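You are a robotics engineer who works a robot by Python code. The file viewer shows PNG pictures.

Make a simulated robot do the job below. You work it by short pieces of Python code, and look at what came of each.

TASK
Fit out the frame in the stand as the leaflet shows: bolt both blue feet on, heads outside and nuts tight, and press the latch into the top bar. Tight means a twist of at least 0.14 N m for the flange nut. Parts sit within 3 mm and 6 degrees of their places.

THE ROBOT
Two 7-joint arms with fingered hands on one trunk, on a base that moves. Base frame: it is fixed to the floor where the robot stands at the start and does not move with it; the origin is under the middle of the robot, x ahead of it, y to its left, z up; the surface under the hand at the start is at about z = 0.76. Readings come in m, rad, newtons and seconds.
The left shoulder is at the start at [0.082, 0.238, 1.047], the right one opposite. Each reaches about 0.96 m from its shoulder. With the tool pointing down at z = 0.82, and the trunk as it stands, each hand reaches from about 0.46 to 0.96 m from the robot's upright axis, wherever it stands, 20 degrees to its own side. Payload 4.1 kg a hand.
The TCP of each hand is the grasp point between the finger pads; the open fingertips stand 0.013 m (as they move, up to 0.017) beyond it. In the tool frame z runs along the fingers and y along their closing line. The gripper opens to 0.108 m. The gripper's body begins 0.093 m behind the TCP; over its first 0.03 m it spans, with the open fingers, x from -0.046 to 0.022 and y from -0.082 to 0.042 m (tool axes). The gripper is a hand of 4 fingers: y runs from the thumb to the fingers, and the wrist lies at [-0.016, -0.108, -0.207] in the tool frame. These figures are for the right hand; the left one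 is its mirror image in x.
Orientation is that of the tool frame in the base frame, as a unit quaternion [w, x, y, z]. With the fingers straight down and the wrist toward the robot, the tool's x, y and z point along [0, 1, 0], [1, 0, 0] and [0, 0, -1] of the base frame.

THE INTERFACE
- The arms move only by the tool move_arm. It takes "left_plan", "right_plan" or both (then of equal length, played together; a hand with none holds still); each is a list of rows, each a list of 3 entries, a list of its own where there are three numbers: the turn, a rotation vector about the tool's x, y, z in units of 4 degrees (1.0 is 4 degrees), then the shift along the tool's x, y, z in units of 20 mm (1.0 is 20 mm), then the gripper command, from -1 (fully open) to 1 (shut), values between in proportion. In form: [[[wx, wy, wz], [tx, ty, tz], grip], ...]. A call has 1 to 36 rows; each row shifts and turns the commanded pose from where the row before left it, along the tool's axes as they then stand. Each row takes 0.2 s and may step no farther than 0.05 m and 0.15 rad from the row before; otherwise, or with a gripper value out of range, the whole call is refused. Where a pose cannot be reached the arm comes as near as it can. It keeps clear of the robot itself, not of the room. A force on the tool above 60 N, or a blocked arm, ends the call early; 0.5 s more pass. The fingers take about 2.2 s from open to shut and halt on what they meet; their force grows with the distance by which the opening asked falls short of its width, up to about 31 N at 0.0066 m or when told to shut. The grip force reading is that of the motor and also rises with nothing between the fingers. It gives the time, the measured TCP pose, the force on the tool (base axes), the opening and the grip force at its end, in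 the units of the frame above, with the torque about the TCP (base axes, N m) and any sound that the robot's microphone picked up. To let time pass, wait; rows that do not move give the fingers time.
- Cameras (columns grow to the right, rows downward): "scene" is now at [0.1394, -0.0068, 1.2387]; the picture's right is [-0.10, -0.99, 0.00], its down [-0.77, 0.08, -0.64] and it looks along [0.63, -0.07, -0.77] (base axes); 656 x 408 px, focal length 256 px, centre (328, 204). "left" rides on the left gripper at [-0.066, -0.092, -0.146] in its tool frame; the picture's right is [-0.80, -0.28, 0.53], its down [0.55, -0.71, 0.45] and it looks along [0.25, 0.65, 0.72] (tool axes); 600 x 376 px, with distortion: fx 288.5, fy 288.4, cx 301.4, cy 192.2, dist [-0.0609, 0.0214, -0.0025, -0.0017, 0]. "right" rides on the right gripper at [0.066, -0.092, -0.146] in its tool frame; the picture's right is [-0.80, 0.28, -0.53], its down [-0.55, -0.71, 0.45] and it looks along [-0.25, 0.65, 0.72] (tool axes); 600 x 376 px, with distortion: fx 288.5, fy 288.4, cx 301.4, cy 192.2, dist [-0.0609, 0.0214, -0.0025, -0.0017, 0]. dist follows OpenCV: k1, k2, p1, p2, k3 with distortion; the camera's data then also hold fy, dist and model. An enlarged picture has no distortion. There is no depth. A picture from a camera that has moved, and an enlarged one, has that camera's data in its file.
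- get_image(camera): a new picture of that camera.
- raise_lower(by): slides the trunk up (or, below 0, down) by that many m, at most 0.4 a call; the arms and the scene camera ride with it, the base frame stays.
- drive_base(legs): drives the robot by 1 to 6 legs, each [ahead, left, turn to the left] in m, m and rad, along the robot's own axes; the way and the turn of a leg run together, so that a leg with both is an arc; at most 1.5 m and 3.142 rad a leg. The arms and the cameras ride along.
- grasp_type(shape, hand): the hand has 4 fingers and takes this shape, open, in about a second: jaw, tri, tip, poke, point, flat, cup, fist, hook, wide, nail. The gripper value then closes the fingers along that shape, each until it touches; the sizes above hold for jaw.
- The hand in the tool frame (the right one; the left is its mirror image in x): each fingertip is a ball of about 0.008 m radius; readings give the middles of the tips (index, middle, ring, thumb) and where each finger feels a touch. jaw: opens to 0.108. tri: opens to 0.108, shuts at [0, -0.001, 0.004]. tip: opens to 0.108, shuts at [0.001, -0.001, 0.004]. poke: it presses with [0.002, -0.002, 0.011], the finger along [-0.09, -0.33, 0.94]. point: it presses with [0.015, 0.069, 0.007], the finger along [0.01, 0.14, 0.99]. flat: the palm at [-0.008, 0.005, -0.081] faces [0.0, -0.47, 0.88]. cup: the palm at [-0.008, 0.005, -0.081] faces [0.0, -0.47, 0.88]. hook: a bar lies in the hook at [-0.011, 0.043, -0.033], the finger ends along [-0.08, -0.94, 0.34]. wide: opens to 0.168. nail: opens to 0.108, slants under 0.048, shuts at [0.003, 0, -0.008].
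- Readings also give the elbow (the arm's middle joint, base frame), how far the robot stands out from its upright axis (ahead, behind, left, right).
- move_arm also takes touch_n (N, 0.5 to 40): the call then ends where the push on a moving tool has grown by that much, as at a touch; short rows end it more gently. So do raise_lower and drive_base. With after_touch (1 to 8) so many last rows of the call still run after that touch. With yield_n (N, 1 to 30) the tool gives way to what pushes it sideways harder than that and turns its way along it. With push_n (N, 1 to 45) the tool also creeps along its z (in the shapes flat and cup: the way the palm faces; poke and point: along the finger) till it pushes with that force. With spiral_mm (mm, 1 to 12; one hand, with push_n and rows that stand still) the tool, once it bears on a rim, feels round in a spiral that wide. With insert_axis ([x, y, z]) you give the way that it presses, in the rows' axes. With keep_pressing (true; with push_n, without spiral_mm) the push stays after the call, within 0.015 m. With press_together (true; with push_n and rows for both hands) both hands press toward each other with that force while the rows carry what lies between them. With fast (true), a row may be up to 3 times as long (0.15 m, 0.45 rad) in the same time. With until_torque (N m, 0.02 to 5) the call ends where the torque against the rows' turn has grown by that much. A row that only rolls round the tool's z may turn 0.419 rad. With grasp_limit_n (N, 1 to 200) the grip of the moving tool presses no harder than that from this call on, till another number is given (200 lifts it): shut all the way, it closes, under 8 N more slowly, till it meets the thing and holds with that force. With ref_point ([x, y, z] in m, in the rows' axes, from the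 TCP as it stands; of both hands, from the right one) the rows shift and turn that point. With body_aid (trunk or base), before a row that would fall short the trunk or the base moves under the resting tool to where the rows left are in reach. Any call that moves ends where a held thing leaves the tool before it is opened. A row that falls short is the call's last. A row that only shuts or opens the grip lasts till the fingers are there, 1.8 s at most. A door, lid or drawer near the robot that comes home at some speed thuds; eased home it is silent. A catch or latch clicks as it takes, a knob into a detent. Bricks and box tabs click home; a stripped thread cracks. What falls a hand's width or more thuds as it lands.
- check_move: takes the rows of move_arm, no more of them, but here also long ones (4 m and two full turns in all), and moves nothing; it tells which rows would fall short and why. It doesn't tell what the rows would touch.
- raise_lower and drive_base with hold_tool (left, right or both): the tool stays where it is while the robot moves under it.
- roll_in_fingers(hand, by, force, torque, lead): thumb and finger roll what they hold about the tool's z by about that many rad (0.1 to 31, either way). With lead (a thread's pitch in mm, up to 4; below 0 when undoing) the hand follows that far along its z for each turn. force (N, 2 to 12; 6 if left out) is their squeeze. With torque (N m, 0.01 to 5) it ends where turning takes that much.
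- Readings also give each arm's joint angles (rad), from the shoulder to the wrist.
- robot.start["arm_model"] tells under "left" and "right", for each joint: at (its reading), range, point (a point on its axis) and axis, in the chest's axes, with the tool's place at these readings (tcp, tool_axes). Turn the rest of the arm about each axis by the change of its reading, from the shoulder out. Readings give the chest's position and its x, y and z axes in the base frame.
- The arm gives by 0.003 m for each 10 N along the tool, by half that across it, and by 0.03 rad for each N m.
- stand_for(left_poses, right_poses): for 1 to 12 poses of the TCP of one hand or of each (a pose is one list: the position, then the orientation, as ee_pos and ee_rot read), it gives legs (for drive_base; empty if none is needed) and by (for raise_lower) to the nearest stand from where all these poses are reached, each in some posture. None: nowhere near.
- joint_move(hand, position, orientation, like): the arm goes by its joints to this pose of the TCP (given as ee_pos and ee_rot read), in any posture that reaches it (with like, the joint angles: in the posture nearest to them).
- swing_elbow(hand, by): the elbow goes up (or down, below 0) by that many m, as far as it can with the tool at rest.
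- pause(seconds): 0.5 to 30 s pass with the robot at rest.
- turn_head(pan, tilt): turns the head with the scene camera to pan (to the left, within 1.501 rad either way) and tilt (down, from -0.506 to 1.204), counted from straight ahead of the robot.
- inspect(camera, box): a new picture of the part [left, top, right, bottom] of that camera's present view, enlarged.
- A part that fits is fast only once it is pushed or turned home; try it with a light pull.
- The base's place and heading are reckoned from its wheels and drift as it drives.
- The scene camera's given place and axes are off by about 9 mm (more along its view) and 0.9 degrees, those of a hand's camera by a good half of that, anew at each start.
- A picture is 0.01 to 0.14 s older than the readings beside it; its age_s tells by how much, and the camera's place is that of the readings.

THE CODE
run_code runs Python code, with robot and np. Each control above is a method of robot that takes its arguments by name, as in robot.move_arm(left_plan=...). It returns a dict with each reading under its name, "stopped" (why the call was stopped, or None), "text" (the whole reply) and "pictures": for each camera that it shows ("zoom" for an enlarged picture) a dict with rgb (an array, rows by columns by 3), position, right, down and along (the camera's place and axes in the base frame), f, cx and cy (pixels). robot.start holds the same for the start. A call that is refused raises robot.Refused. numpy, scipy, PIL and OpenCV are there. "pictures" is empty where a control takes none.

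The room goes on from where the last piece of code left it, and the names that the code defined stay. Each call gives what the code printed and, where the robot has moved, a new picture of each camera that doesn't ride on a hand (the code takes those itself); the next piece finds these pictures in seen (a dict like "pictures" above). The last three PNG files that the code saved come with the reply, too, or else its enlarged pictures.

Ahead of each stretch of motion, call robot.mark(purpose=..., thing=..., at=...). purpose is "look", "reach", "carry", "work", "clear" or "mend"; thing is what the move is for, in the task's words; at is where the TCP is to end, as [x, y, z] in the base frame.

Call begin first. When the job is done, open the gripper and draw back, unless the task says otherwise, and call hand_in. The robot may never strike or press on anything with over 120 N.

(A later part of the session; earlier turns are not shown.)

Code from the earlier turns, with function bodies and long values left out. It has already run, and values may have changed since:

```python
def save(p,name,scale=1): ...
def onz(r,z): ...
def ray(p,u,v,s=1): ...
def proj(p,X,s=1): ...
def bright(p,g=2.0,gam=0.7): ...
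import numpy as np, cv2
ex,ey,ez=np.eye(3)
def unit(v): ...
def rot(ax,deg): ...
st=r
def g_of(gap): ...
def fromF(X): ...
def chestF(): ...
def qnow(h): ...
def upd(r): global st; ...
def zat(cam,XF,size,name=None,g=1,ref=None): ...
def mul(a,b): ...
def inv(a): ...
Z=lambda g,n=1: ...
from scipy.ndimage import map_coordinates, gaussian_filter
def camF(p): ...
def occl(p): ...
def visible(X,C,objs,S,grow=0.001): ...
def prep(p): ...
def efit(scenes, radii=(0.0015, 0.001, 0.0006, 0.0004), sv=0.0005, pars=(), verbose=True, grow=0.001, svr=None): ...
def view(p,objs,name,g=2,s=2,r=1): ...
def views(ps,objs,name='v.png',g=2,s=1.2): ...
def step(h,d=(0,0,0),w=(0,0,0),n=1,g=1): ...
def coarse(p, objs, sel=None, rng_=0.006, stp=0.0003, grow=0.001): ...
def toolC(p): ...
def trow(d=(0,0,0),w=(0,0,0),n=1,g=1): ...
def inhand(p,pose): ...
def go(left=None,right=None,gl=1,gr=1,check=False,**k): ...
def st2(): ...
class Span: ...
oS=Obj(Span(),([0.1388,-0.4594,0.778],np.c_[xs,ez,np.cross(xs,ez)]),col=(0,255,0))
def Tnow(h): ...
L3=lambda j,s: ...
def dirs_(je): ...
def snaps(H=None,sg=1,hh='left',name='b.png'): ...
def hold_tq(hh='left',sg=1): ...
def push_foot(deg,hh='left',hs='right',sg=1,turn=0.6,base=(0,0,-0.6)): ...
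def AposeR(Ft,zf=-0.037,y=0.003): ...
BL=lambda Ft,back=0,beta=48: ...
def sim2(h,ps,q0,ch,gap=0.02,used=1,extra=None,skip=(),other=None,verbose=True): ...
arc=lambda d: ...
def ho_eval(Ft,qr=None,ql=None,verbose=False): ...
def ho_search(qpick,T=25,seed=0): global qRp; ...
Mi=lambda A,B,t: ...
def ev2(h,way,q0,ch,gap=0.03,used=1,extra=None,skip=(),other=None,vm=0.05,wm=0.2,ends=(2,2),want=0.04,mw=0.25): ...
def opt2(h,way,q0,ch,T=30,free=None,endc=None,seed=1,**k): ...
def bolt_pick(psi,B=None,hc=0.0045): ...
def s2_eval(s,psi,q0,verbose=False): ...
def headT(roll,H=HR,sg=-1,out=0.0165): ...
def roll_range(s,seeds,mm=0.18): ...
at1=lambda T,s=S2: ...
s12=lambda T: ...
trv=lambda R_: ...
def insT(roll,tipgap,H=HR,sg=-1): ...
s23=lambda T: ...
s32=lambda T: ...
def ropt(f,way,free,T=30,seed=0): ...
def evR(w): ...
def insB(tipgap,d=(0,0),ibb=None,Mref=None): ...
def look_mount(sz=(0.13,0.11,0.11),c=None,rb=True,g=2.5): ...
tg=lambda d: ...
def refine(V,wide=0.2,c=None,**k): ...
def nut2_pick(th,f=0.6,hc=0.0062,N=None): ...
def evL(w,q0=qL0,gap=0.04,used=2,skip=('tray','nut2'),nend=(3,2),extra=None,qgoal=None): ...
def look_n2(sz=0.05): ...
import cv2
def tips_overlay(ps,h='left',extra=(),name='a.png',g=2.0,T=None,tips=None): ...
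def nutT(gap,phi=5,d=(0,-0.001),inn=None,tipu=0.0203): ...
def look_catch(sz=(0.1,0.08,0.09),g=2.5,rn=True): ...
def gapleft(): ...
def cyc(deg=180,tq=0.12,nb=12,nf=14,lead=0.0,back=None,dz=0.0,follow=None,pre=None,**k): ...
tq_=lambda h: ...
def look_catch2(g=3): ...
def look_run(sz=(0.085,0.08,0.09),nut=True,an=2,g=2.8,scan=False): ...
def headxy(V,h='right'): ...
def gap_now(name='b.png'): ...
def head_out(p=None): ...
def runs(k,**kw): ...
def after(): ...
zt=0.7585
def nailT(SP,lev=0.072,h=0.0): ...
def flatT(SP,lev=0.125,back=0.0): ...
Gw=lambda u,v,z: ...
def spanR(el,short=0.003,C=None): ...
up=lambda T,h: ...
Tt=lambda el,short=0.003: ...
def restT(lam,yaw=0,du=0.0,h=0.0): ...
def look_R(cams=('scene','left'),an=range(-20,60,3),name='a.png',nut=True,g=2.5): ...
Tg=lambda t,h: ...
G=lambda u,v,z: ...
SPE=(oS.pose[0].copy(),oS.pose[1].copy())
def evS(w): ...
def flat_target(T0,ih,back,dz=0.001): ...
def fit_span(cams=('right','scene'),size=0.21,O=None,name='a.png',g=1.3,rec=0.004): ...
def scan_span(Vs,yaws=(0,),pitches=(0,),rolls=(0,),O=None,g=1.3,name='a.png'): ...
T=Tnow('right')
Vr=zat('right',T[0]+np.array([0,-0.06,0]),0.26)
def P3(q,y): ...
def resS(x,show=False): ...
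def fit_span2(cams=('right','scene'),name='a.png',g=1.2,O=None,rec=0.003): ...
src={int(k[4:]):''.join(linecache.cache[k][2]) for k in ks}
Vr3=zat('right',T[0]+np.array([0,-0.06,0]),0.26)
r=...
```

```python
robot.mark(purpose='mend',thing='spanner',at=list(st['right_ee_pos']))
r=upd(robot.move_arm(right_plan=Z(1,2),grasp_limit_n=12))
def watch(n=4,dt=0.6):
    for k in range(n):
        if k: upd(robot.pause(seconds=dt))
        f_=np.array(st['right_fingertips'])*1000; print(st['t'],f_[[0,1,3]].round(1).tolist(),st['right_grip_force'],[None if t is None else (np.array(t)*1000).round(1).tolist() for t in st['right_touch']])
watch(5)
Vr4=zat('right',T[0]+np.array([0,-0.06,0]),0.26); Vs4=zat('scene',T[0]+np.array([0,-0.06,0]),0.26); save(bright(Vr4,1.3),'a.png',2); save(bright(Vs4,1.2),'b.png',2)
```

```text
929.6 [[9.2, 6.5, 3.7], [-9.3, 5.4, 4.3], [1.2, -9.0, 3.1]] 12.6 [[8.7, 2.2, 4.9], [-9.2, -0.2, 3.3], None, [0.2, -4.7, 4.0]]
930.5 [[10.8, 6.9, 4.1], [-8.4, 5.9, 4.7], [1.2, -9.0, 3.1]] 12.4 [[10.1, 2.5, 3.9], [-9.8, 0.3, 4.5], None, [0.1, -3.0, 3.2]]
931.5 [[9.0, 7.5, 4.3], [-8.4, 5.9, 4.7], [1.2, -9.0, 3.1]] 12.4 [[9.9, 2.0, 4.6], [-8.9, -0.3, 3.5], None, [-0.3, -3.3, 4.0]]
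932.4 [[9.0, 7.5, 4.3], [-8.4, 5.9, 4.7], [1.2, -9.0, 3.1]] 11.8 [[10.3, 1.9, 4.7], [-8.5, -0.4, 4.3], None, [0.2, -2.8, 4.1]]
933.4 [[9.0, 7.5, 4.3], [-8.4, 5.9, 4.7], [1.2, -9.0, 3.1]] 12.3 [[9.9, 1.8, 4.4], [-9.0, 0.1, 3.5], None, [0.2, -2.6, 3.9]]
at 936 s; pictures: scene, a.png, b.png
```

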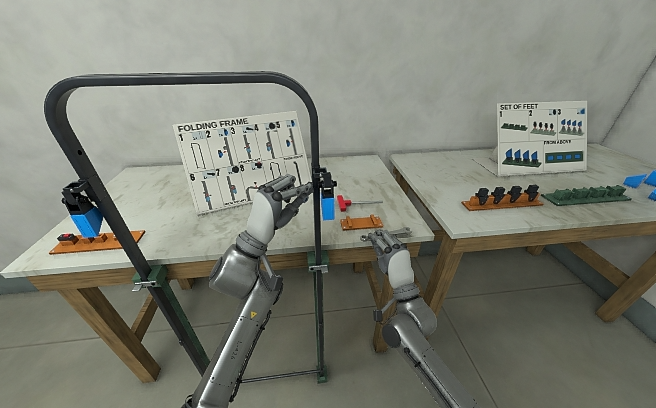

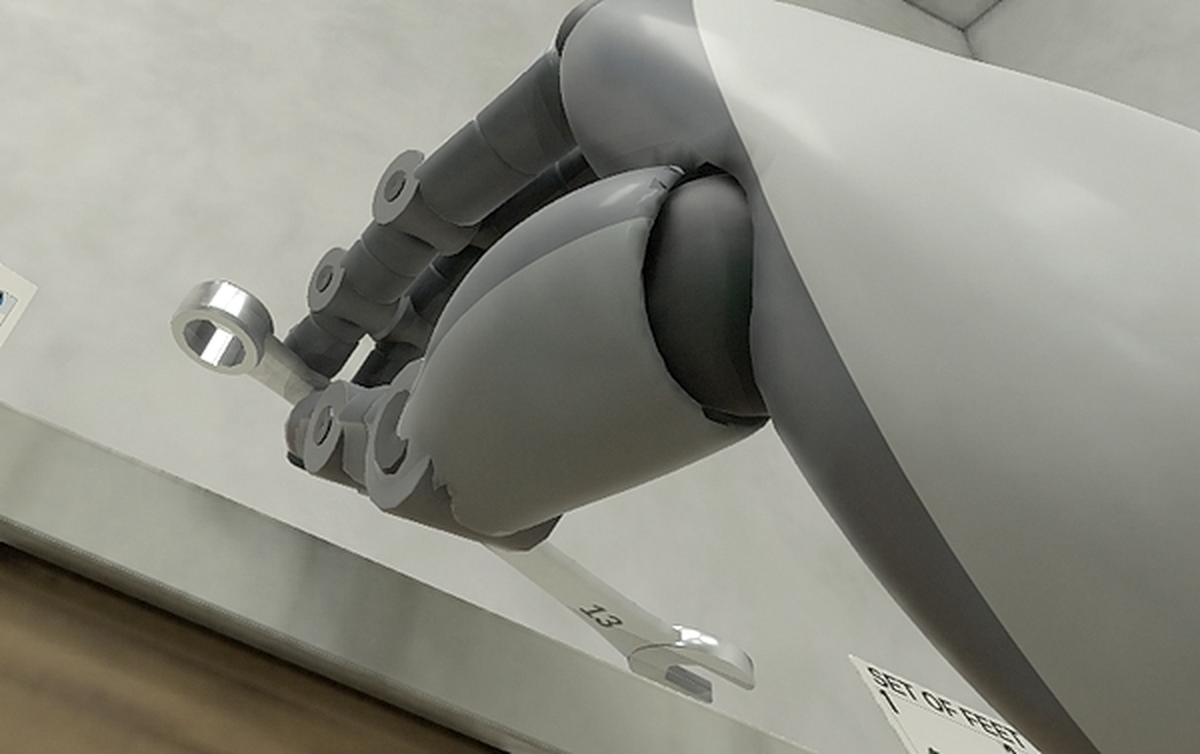

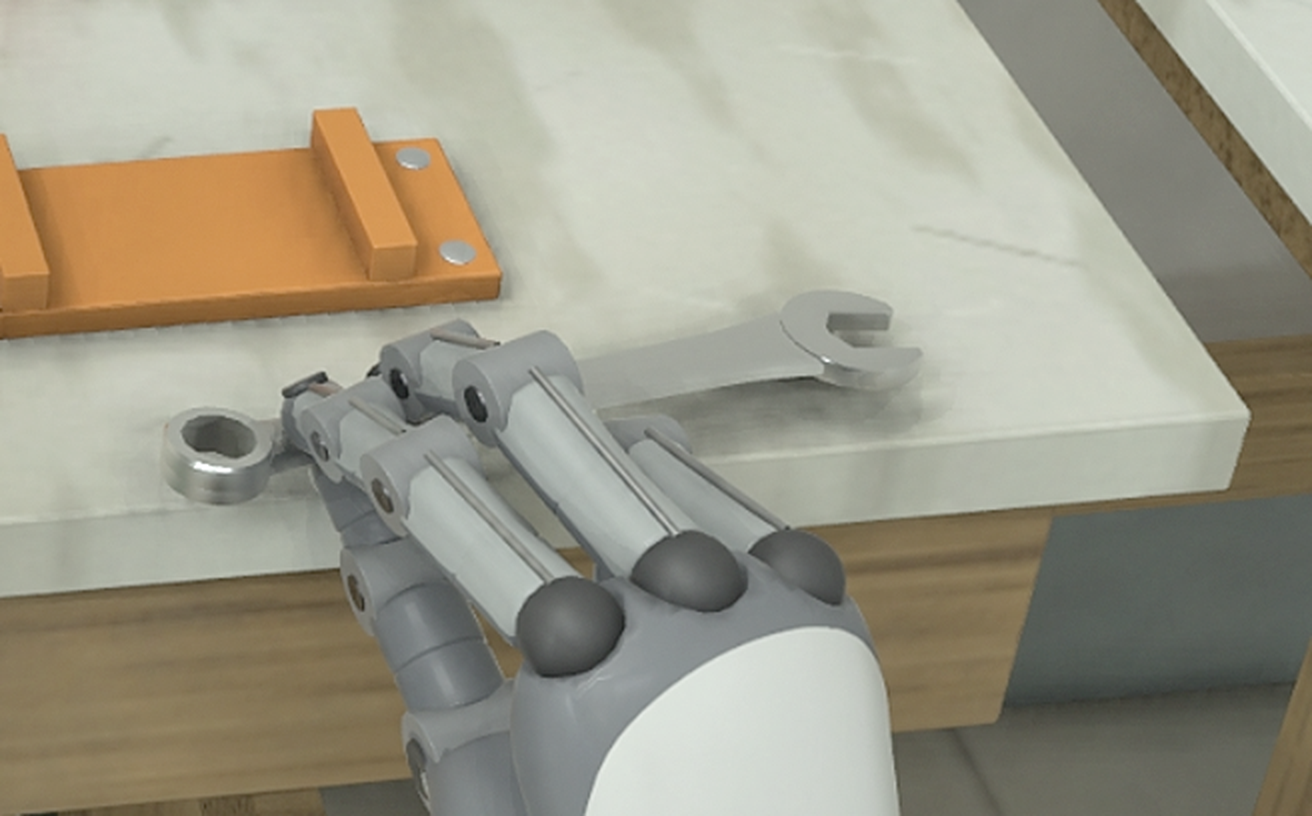

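```python
def span_pts(ring_px,jaw_px,pr,pj,s=2):
    pass
T=Tnow('right')
ring=np.array([29.5,0.5,6.0])/1000; jaw=np.array([-124.5,-8,10])/1000; ax=unit(jaw-ring); nn=np.array([0.05,-0.99,-0.03]); nn=unit(nn-ax*(nn@ax)); fit_span.ih=(jaw,np.c_[ax,nn,np.cross(ax,nn)])
def fit_span2(cams=('right','scene'),name='a.png',g=1.2,O=None,rec=0.005,sel=None):
    # re-centre ring and jaw separately in the hand camera, then an edge fit
    O=[oS] if O is None else O; T=Tnow('right'); oS.pose=mul(T,fit_span.ih); oS.sp=0.003; oS.sr=0.04; Vs=[]
    Vs=[zat('right',oS.pose[0]-oS.pose[1][:,0]*0.01,0.09),zat('right',oS.pose[0]-oS.pose[1][:,0]*0.15,0.07)]
    for p in Vs: p['sv']=0.00005; p['dv0']=np.zeros(3)
    def crs(p):
        pc=camF(p); S=occl(p); lg=prep(p); Xl,Tl,w=oS.m.edges((pc['position']-oS.pose[0])@oS.pose[1]); X=Xl@oS.pose[1].T+oS.pose[0]; uv=proj(pc,X); H,Wd=p['rgb'].shape[:2]
        ok=visible(X,pc['position'],[oS],np.zeros((0,4)))&(uv[:,0]>20)&(uv[:,0]<Wd-20)&(uv[:,1]>20)&(uv[:,1]<H-20)&(w>0.5)
        tn=proj(pc,X+Tl@oS.pose[1].T*1e-4)-uv; tn/=np.linalg.norm(tn,axis=1,keepdims=True)+1e-12; U=uv[ok]; N=np.c_[-tn[ok,1],tn[ok,0]]; mpp=((X[ok]-pc['position'])@pc['along']).mean()/pc['f']; sg=max(0.7,0.0003/mpp)
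        g_=np.arange(-rec,rec+1e-9,0.0003)/mpp; D=np.array([(i,j) for i in g_ for j in g_]); Q=U[None]+D[:,None]-0.5; G=0; Tt_=0
        for c in lg:
            a_=map_coordinates(gaussian_filter(c,sg,order=(0,1))*sg,[Q[...,1],Q[...,0]],order=1); b_=map_coordinates(gaussian_filter(c,sg,order=(1,0))*sg,[Q[...,1],Q[...,0]],order=1); G=G+(a_*N[:,0]+b_*N[:,1])**2; Tt_=Tt_+a_**2+b_**2
        sc=(np.tanh(np.sqrt(G/3)/0.03)*(G/(Tt_+1e-9))**4).mean(1); k=sc.argmax(); return (D[k,0]*pc['right']+D[k,1]*pc['down'])*mpp,sc[k]
    (dj,s1),(dr,s2)=crs(Vs[0]),crs(Vs[1]); Lm=Span.par['L']/1000; J=oS.pose[0]+dj; Rg=oS.pose[0]-oS.pose[1][:,0]*Lm+dr; x=unit(J-Rg); y=unit(oS.pose[1][:,1]-x*(x@oS.pose[1][:,1])); oS.pose=(Rg+x*Lm,np.c_[x,y,np.cross(x,y)])
    efit([(Vs,O)],grow=-0.006,radii=(0.0015,0.0008,0.0005),verbose=False)
    for k in cams[1:]:
        V_=[zat(k,oS.pose[0]-oS.pose[1][:,0]*0.01,0.09),zat(k,oS.pose[0]-oS.pose[1][:,0]*0.15,0.07)]
        for p in V_: p['sv']=0.003; p['dv0']=coarse(p,O,[oS],rng_=0.008)[0]
        Vs+=V_
    efit([(Vs,O)],grow=-0.006,radii=(0.001,0.0006,0.0004),verbose=False); views(Vs,O,name,g=g,s=1.1); ih=inhand(Vs[0],oS.pose); fit_span.ih=ih
    print('sc %.2f %.2f'%(s1,s2),'pinch point in hand',((ih[0]-ih[1][:,0]*(ih[0][0]/ih[1][0,0]))*1000).round(1),'jaw',(ih[0]*1000).round(1),'axis',ih[1][:,0].round(3),'normal',ih[1][:,1].round(3),'jaw at',oS.pose[0].round(4)); return Vs
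Vs=fit_span2(); print([ (p['dv']*1000).round(1) for p in Vs])
Vr5=zat('right',T[0]+np.array([0,-0.06,0]),0.26)
d=np.abs(cv2.GaussianBlur(Vr5['rgb'].astype(float),(0,0),1)-cv2.GaussianBlur(Vr4['rgb'].astype(float),(0,0),1)).mean(2); print(d.max(),d.mean()); save(np.clip(d*8,0,255).astype(np.uint8)[...,None].repeat(3,2),'b.png')
```

```text
sc 0.62 0.83 pinch point in hand [ 0.  -1.4  9.2] jaw [-125.5  -10.7   11.8] axis [-0.997 -0.074  0.02 ] normal [ 0.072 -0.995 -0.075] jaw at [ 0.085  -0.5171  0.7744]
[array([0., 0., 0.]), array([ 0., -0., -0.]), array([-4. ,  1.2, -6.2]), array([-2.3, -0.2, -2.5])]
34.35696119842449 14.66985090306354
at 946 s; pictures: a.png, b.png
```

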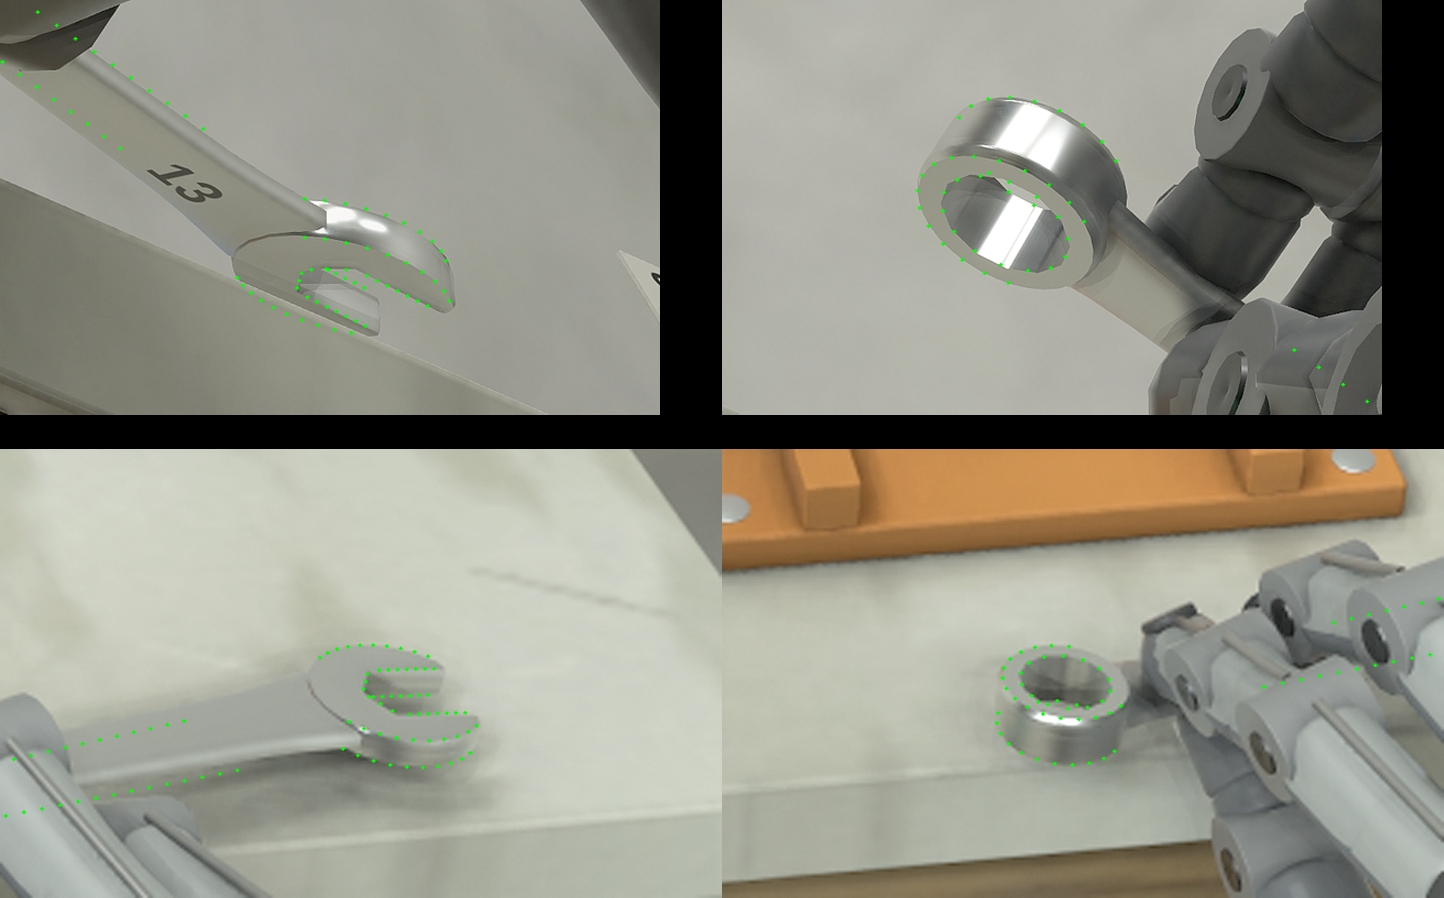

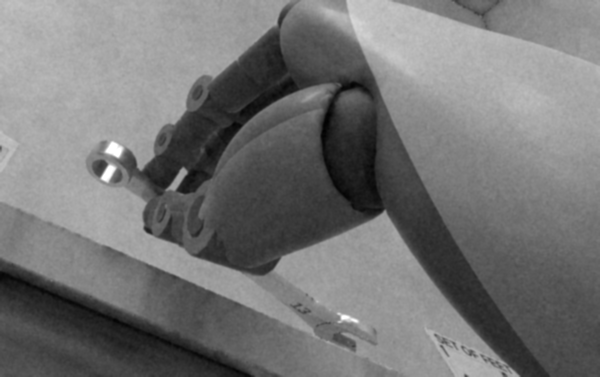

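```python
T0=Tnow('right'); ih=fit_span.ih
Tg=lambda t,dz:(T0[0]+np.array([-0.008*t,0,dz]),rot(ez,10*t)@T0[1])
ps=[Tg(0.15,-0.0005),Tg(0.45,-0.002),Tg(0.75,-0.005),Tg(0.95,-0.009),Tg(1,-0.014),Tg(1,-0.018)]
S1=mul(ps[-1],ih); print('jaw',S1[0].round(4),'CoM',(S1[0]-S1[1][:,0]*0.075).round(4),'pinch',(S1[0]-S1[1][:,0]*0.125).round(4))
R_=sim2('right',ps,qnow('right'),chestF(),0.004,2,skip=('span',)); print([round(float(r['m']),2) for r in R_],[(round(float(r['ch'][0]),3),r['ch'][1]) for r in R_],[round(float(r['ca'][0]),3) for r in R_])
robot.mark(purpose='mend',thing='spanner',at=fromF(ps[-1][0]+[0,0,-0.004]).tolist())
r=go(right=(T0,ps),gr=1,check=True); st2()
r=upd(robot.move_arm(right_plan=step('right',[0,0,-0.006],n=4,g=1),touch_n=1.5)); st2(); print(r['stopped'],Tnow('right')[0].round(4),st['right_fingertips'])
a=zat('right',T0[0]+[0.02,-0.05,-0.02],0.24); b=zat('scene',T0[0]+[0.02,-0.05,-0.02],0.22); save(bright(a,1.3),'a.png',2); save(bright(b,1.2),'b.png',2)
```

```text
jaw [ 0.0971 -0.5083  0.7564] CoM [ 0.0664 -0.4401  0.7623] pinch [ 0.046  -0.3947  0.7663]
right n 6 err 0.0001 margin 0.74 arm (0.122, 'table', 3) hand (0.007, 'table', 5) obj (9.0, '', 0) body 0.162 mutual 9.000 maxdq 0.06 q end [ 0.15  0.49 -0.51  1.67  0.66  0.67 -0.2 ]
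[0.74, 0.78, 0.8, 0.81, 0.83, 0.84] [(0.011, 'table'), (0.011, 'table'), (0.01, 'table'), (0.009, 'table'), (0.008, 'table'), (0.007, 'table')] [0.124, 0.124, 0.123, 0.122, 0.123, 0.123]
every row is in reach
left gap 0.0001 grip 20.3 F [0.4 0.3 0.7] T [ 0.052  0.037 -0.01 ] touch None
right gap 0.0001 grip 12.1 F [-0.1 -0.4 -0.2] T [ 0.012 -0.038  0.04 ] touch [[0.0094, 0.0009, 0.0047], [-0.0088, 0.0008, 0.0032], None, [0.0007, -0.0026, 0.0043]]
951.0 None []
left gap 0.0001 grip 19.8 F [ 1.1  0.5 -0.6] T [-0.025  0.013  0.   ] touch None
right gap 0.0 grip 12.2 F [ 0.4 -0.1  0.5] T [0.004 0.022 0.   ] touch [[0.0087, 0.0003, 0.0042], [-0.0089, 0.0005, 0.0038], None, [0.0003, -0.0034, 0.0042]]
952.8 stopped in row 4 (right hand): the force on the tool changed by as much as was asked; the commanded pose now lies on the row's line, as far along as the tool got []
stopped in row 4 (right hand): the force on the tool changed by as much as was asked; the commanded pose now lies on the row's line, as far along as the tool got [ 0.0354 -0.397   0.764 ] [[0.0088, 0.0062, 0.0043], [-0.0096, 0.0067, 0.0042], [-0.0272, -0.0041, -0.0715], [0.0012, -0.009, 0.0031]]
at 956 s; pictures: scene, a.png, b.png
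```

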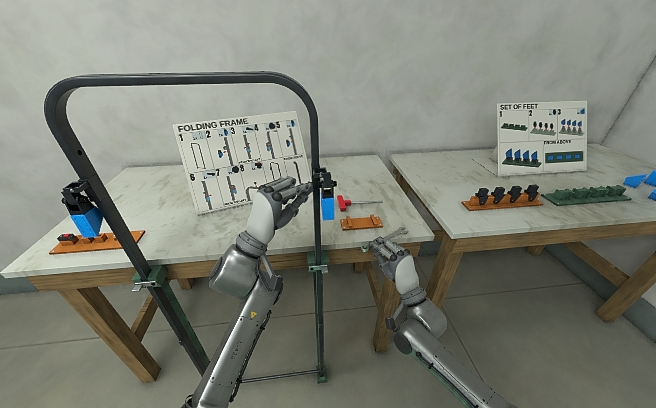

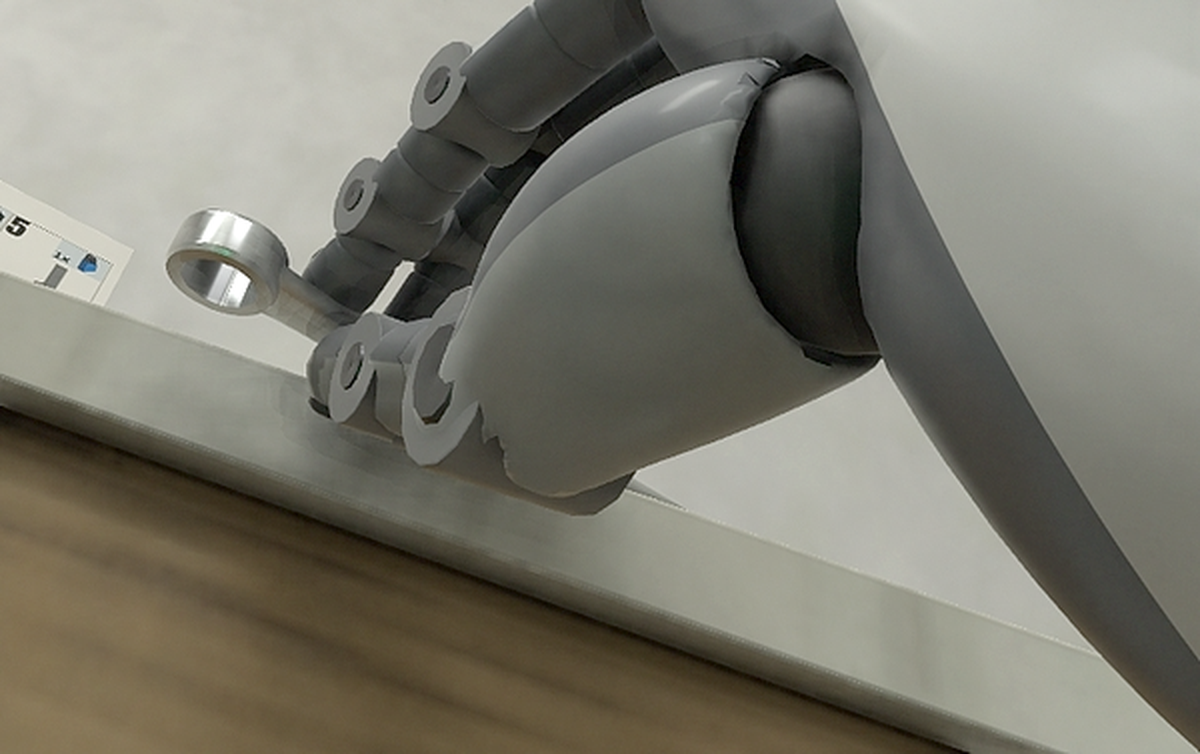

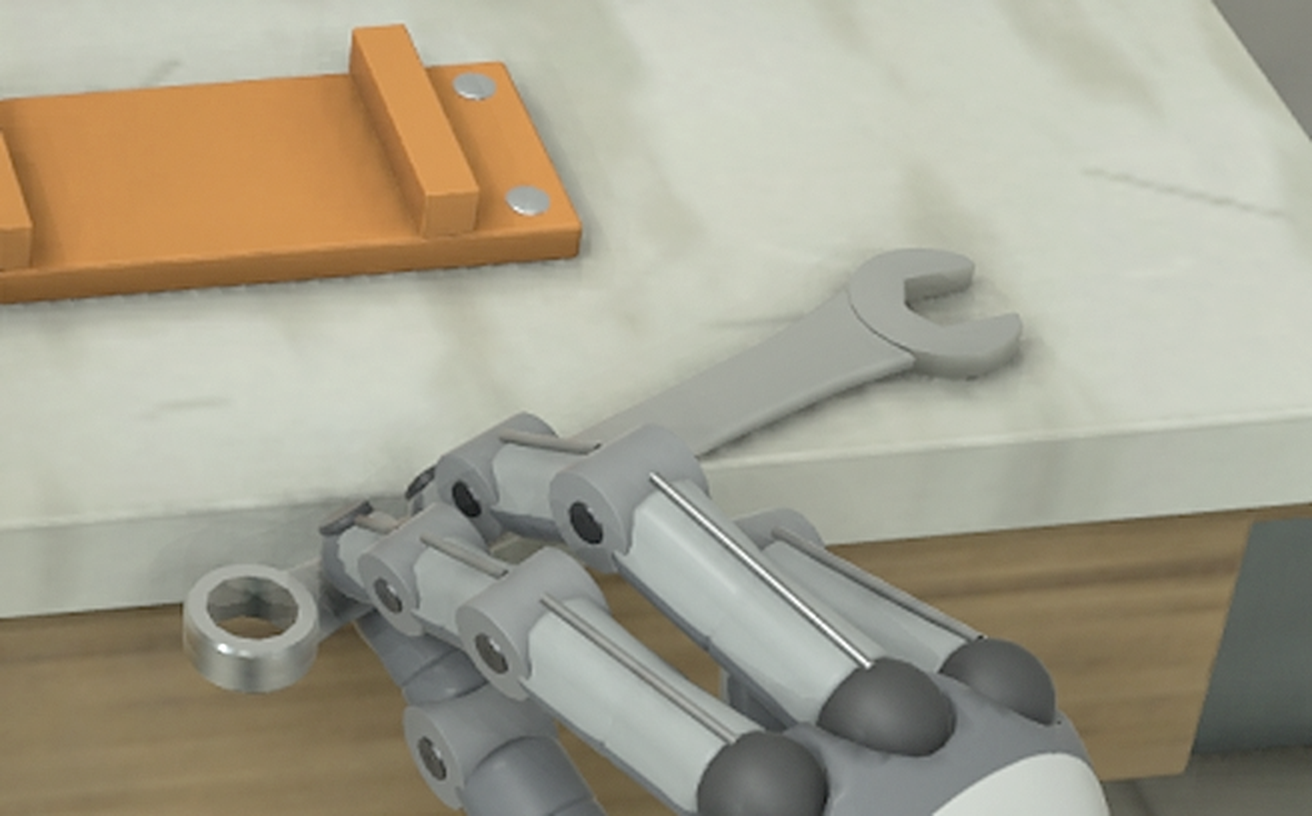

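```python
pc=camF(b); G=lambda u,v,z:onz(ray(pc,u,v,2),z)
e0,e1=G(0,526,zt),G(1312,421,zt); print('edge',e0.round(4),e1.round(4))
rg=G(251,605,zt+0.0065); nt=G(905,306,zt+0.0056); print(rg.round(4),nt.round(4),np.linalg.norm(rg-nt))
x=unit((nt-rg)*[1,1,0]); dj=rot(ez,-15)@x; jc=nt+dj*0.0076; x=unit((jc-rg)*[1,1,0]); print('jaw',jc.round(4),'L',np.linalg.norm(jc-rg),'psi',np.degrees(np.arctan2(x[0],-x[1])))
for d in (0.07,0.077,0.085): c=jc-x*d; print(d,c.round(4),'inside',c[0]-np.interp(-c[1],[-e0[1],-e1[1]],[e0[0],e1[0]]))
print('before',[(SPE[0]-SPE[1][:,0]*d).round(4) for d in (0.07,0.077)],np.degrees(np.arctan2(SPE[1][0,0],-SPE[1][1,0])))
Tn=toolC(a); print('thumb',(Tn[0]+Tn[1]@np.array(st['right_fingertips'][3])).round(4))
```

```text
edge [ 0.059  -0.3335  0.7585] [ 0.0568 -0.5607  0.7585]
[ 0.0289 -0.3682  0.765 ] [ 0.0884 -0.4995  0.7641] 0.14425144627268988
jaw [ 0.0897 -0.507   0.7641] L 0.15160510786584114 psi 23.652558612921226
0.07 [ 0.0616 -0.4429  0.7641] inside 0.003656895434235294
0.077 [ 0.0588 -0.4365  0.7641] inside 0.0007869724046207019
0.085 [ 0.0556 -0.4292  0.7641] inside -0.00249293962922454
before [array([ 0.0625, -0.4485,  0.7601]), array([ 0.0609, -0.4417,  0.76  ])] 13.208623825244699
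thumb [ 0.0377 -0.3947  0.755 ]
at 956 s; pictures: none, as the robot has not moved
```

```python
g=g_of(0.013); print(g)
r=upd(robot.move_arm(right_plan=step('right',[0.0055,0,0.0002],n=2,g=1)+Z(1,1)+Z(g,2)+trow((0,0,0.004),n=2,g=g))); st2(); print(st['right_fingertips'])
Tn=Tnow('right'); print(Tn[0].round(4))
a=zat('right',Tn[0]+Tn[1]@[0.015,0,0.005],0.09); b=zat('scene',T0[0]+[0.02,-0.05,-0.02],0.22); save(bright(a,1.3),'a.png',2); save(bright(b,1.2),'b.png',2)
```

```text
0.7592592592592593
left gap 0.0001 grip 20.0 F [-0.6 -0.6  0.2] T [ 0.04 -0.03  0.01] touch None
right gap 0.0139 grip 0.0 F [ 0.  -0.7  0.2] T [ 0.035  0.021 -0.01 ] touch None
960.3 None []
[[0.0099, 0.0141, 0.0038], [-0.0098, 0.0136, 0.0045], [-0.0269, -0.0083, -0.0605], [-0.0003, -0.0164, 0.0024]]
[ 0.0451 -0.3959  0.7639]
at 963 s; pictures: scene, a.png, b.png
```

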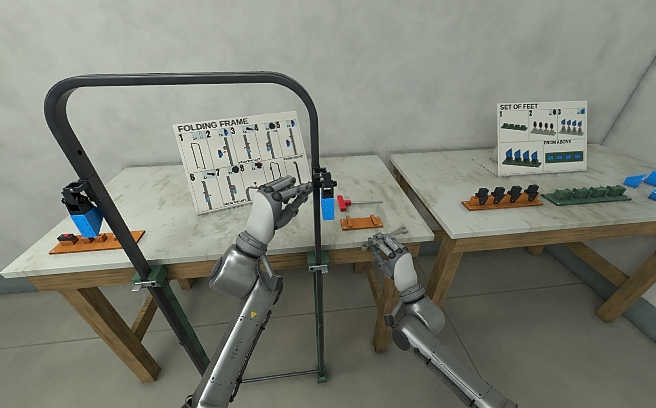

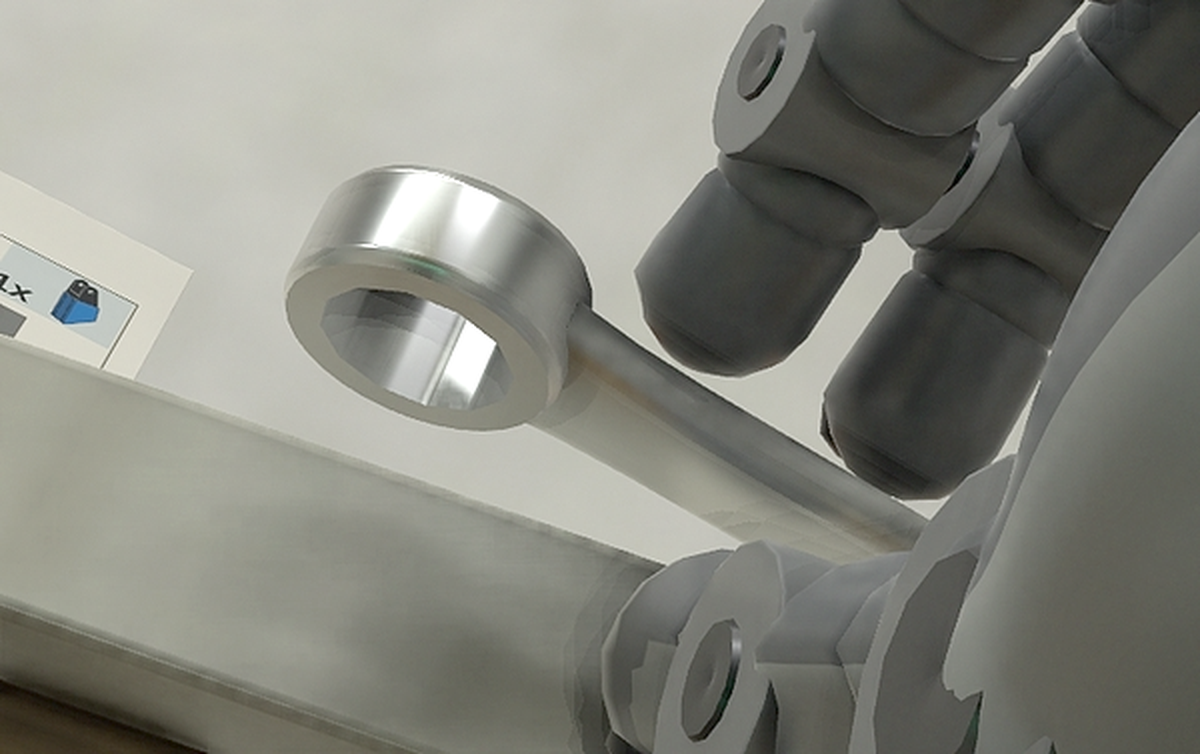

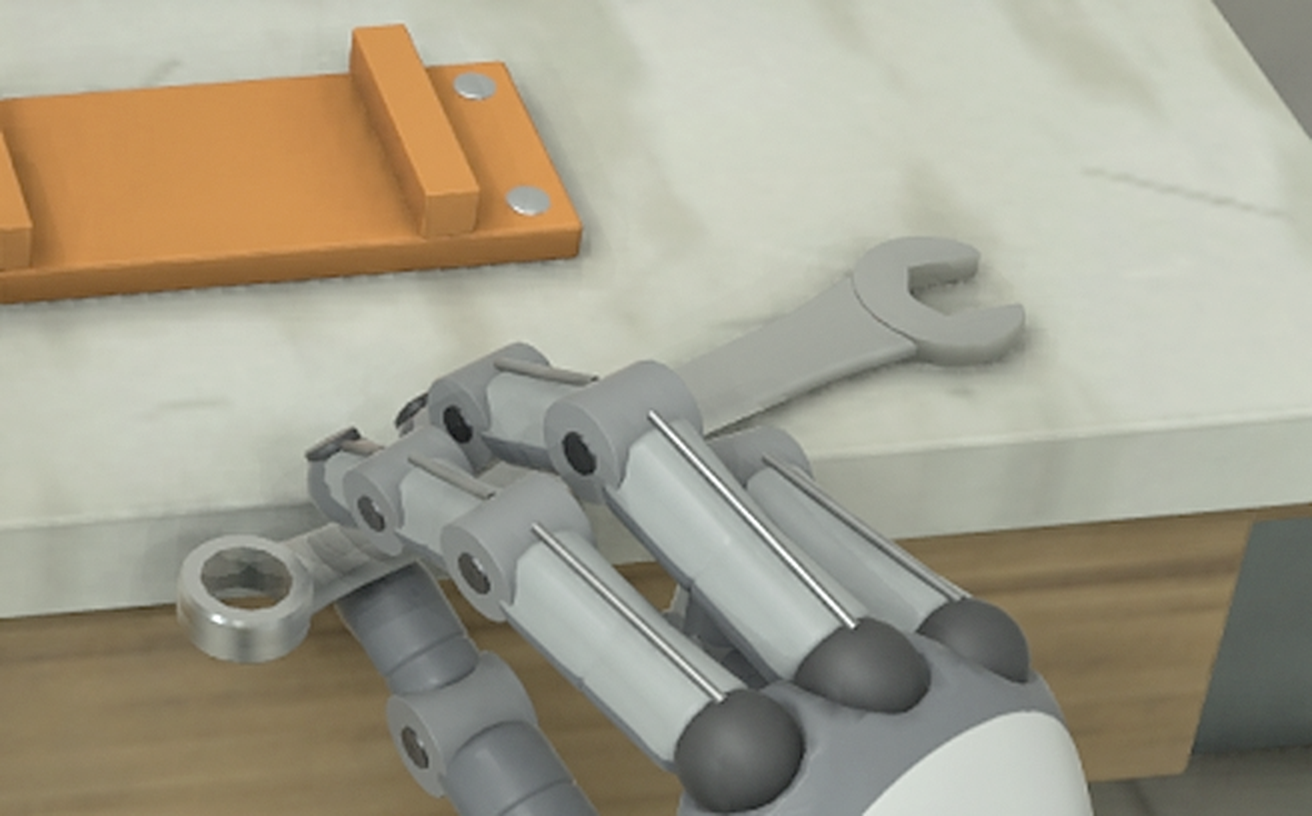

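```python
for k in ['rr','tr','rh']: Span.par[k]*=151.5/154.4
Span.par['L']=151.5
Tn=toolC(a); pcr=camF(a); o,d=ray(pcr,417,347,2); o=(o-Tn[0])@Tn[1]; d=d@Tn[1]
for y in (-0.0055,-0.007,-0.0085): print(y,((o+d*(y-o[1])/d[1])*1000).round(1))
pc=camF(b); rg=G(245,575,zt+0.0062); nt=G(909,294,zt+0.0056); x=unit((nt-rg)*[1,1,0]); dj=rot(ez,-15)@x; jc=nt+dj*0.0076; x=unit((jc-rg)*[1,1,0]); print('jaw',jc.round(4),'ring',rg.round(4),'L',np.linalg.norm(jc-rg),'psi',np.degrees(np.arctan2(x[0],-x[1])))
oS.pose=(jc-[0,0,0.0028],np.c_[x,-ez,np.cross(x,-ez)]); oS.sp=0.004; oS.sr=0.01; a['sv']=0.00005; a['dv0']=np.zeros(3)
print('by scene',(mul(inv(Tn),oS.pose)[0]*1000).round(1),(((rg-Tn[0])@Tn[1])*1000).round(1))
oS.pose=(Tn[0]+Tn[1]@(o+d*(-0.007-o[1])/d[1]+[0,0.0044,0])+x*0.1515,oS.pose[1]); efit([([a],[oS])],grow=-0.006,radii=(0.001,0.0006,0.0004),verbose=False); ih=inhand(a,oS.pose)
print('pinch point',((ih[0]-ih[1][:,0]*(ih[0][0]/ih[1][0,0]))*1000).round(1),'jaw',(ih[0]*1000).round(1),ih[1].round(3)); view(a,[oS],'a.png',g=1.3,s=2)
```

```text
-0.0055 [28.3 -5.5  6.7]
-0.007 [28.9 -7.   4.1]
-0.0085 [29.5 -8.5  1.4]
jaw [ 0.0924 -0.5088  0.7641] ring [ 0.036  -0.3689  0.7647] L 0.150857877942373 psi 21.95827446361999
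by scene [-122.4   -1.8   -1.2] [28.5  0.6  2.3]
pinch point [ 0.  -3.   2.6] jaw [-122.4   -1.6   -0.1] [[-1.    -0.011 -0.023]
 [ 0.011 -1.     0.004]
 [-0.023  0.004  1.   ]]
at 963 s; pictures: a.png
```

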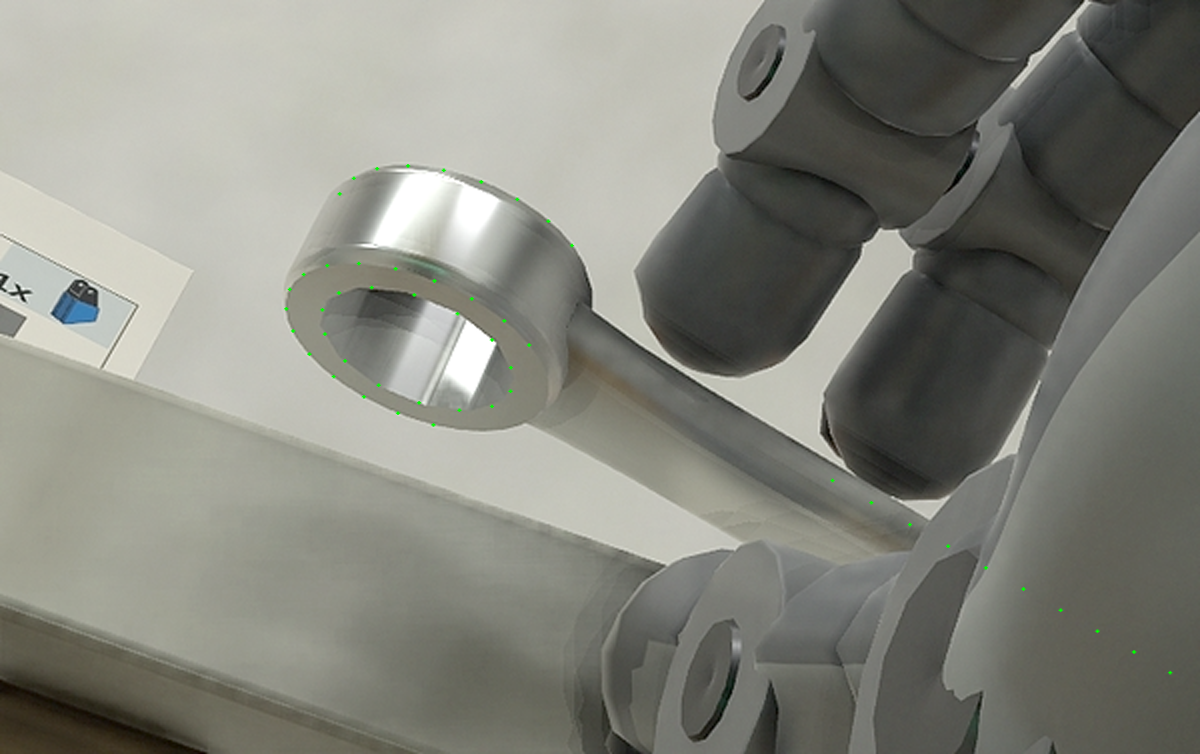

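```python
r=upd(robot.move_arm(right_plan=Z(1,2),grasp_limit_n=15)); st2(); print(st['right_fingertips'])
ihF=(np.array([-0.1224,-0.002,0.0]),ih[1]); fit_span.ih=(np.array([-0.1224,-0.009,0.0]),rot(ez,3.5)@ih[1])
robot.mark(purpose='carry',thing='spanner',at=fromF(Tt(15,0.03)[0]).tolist())
r=upd(robot.move_arm(right_plan=step('right',[0,0,0.004],n=1)+step('right',[0,0,0.018],n=3)+Z(1,2))); watch(4,0.5)
Vs=fit_span2(); print([ (p['dv']*1000).round(1) for p in Vs])
```

```text
left gap 0.0001 grip 19.7 F [-0.   0.1 -0.5] T [ 0.019  0.006 -0.02 ] touch None
right gap 0.0007 grip 14.8 F [-0.1  0.3  0.8] T [-0.017 -0.047 -0.04 ] touch [[0.0092, 0.0013, 0.0041], [-0.0102, 0.0021, 0.005], None, [0.0009, -0.0032, 0.0036]]
966.6 None []
[[0.0088, 0.0062, 0.0041], [-0.0095, 0.0069, 0.0041], [-0.0271, -0.0081, -0.063], [0.0008, -0.0092, 0.0029]]
968.6 [[8.3, 8.1, 3.6], [-9.8, 4.1, 4.2], [0.8, -9.2, 2.9]] 14.9 [[10.2, 3.3, 4.4], [-9.5, 0.1, 4.2], None, [0.1, -3.1, 4.7]]
969.5 [[8.3, 8.1, 3.6], [-9.8, 4.1, 4.2], [0.8, -9.2, 2.9]] 14.5 [[9.8, 3.0, 3.5], [-8.9, 0.1, 4.8], None, [-0.1, -3.7, 4.7]]
970.4 [[8.3, 8.1, 3.6], [-9.8, 4.1, 4.2], [0.8, -9.2, 2.9]] 15.2 [[9.7, 3.5, 4.2], [-9.7, -0.7, 3.6], None, [0.4, -2.5, 3.7]]
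971.2 [[8.3, 8.1, 3.6], [-11.0, 4.3, 3.5], [0.8, -9.2, 2.9]] 14.9 [[9.8, 2.9, 4.1], [-9.9, -0.4, 4.2], None, [0.5, -2.6, 4.6]]
sc 0.35 0.69 pinch point in hand [ 0.  -1.6  4.6] jaw [-121.9  -13.     0.3] axis [-0.995 -0.093 -0.035] normal [ 0.094 -0.995 -0.031] jaw at [ 0.0921 -0.5071  0.7712]
[array([-0.,  0.,  0.]), array([ 0., -0., -0.]), array([-2.6,  4.3, -5.1]), array([-0.8, -1.6,  0.1])]
at 977 s; pictures: scene, a.png
```

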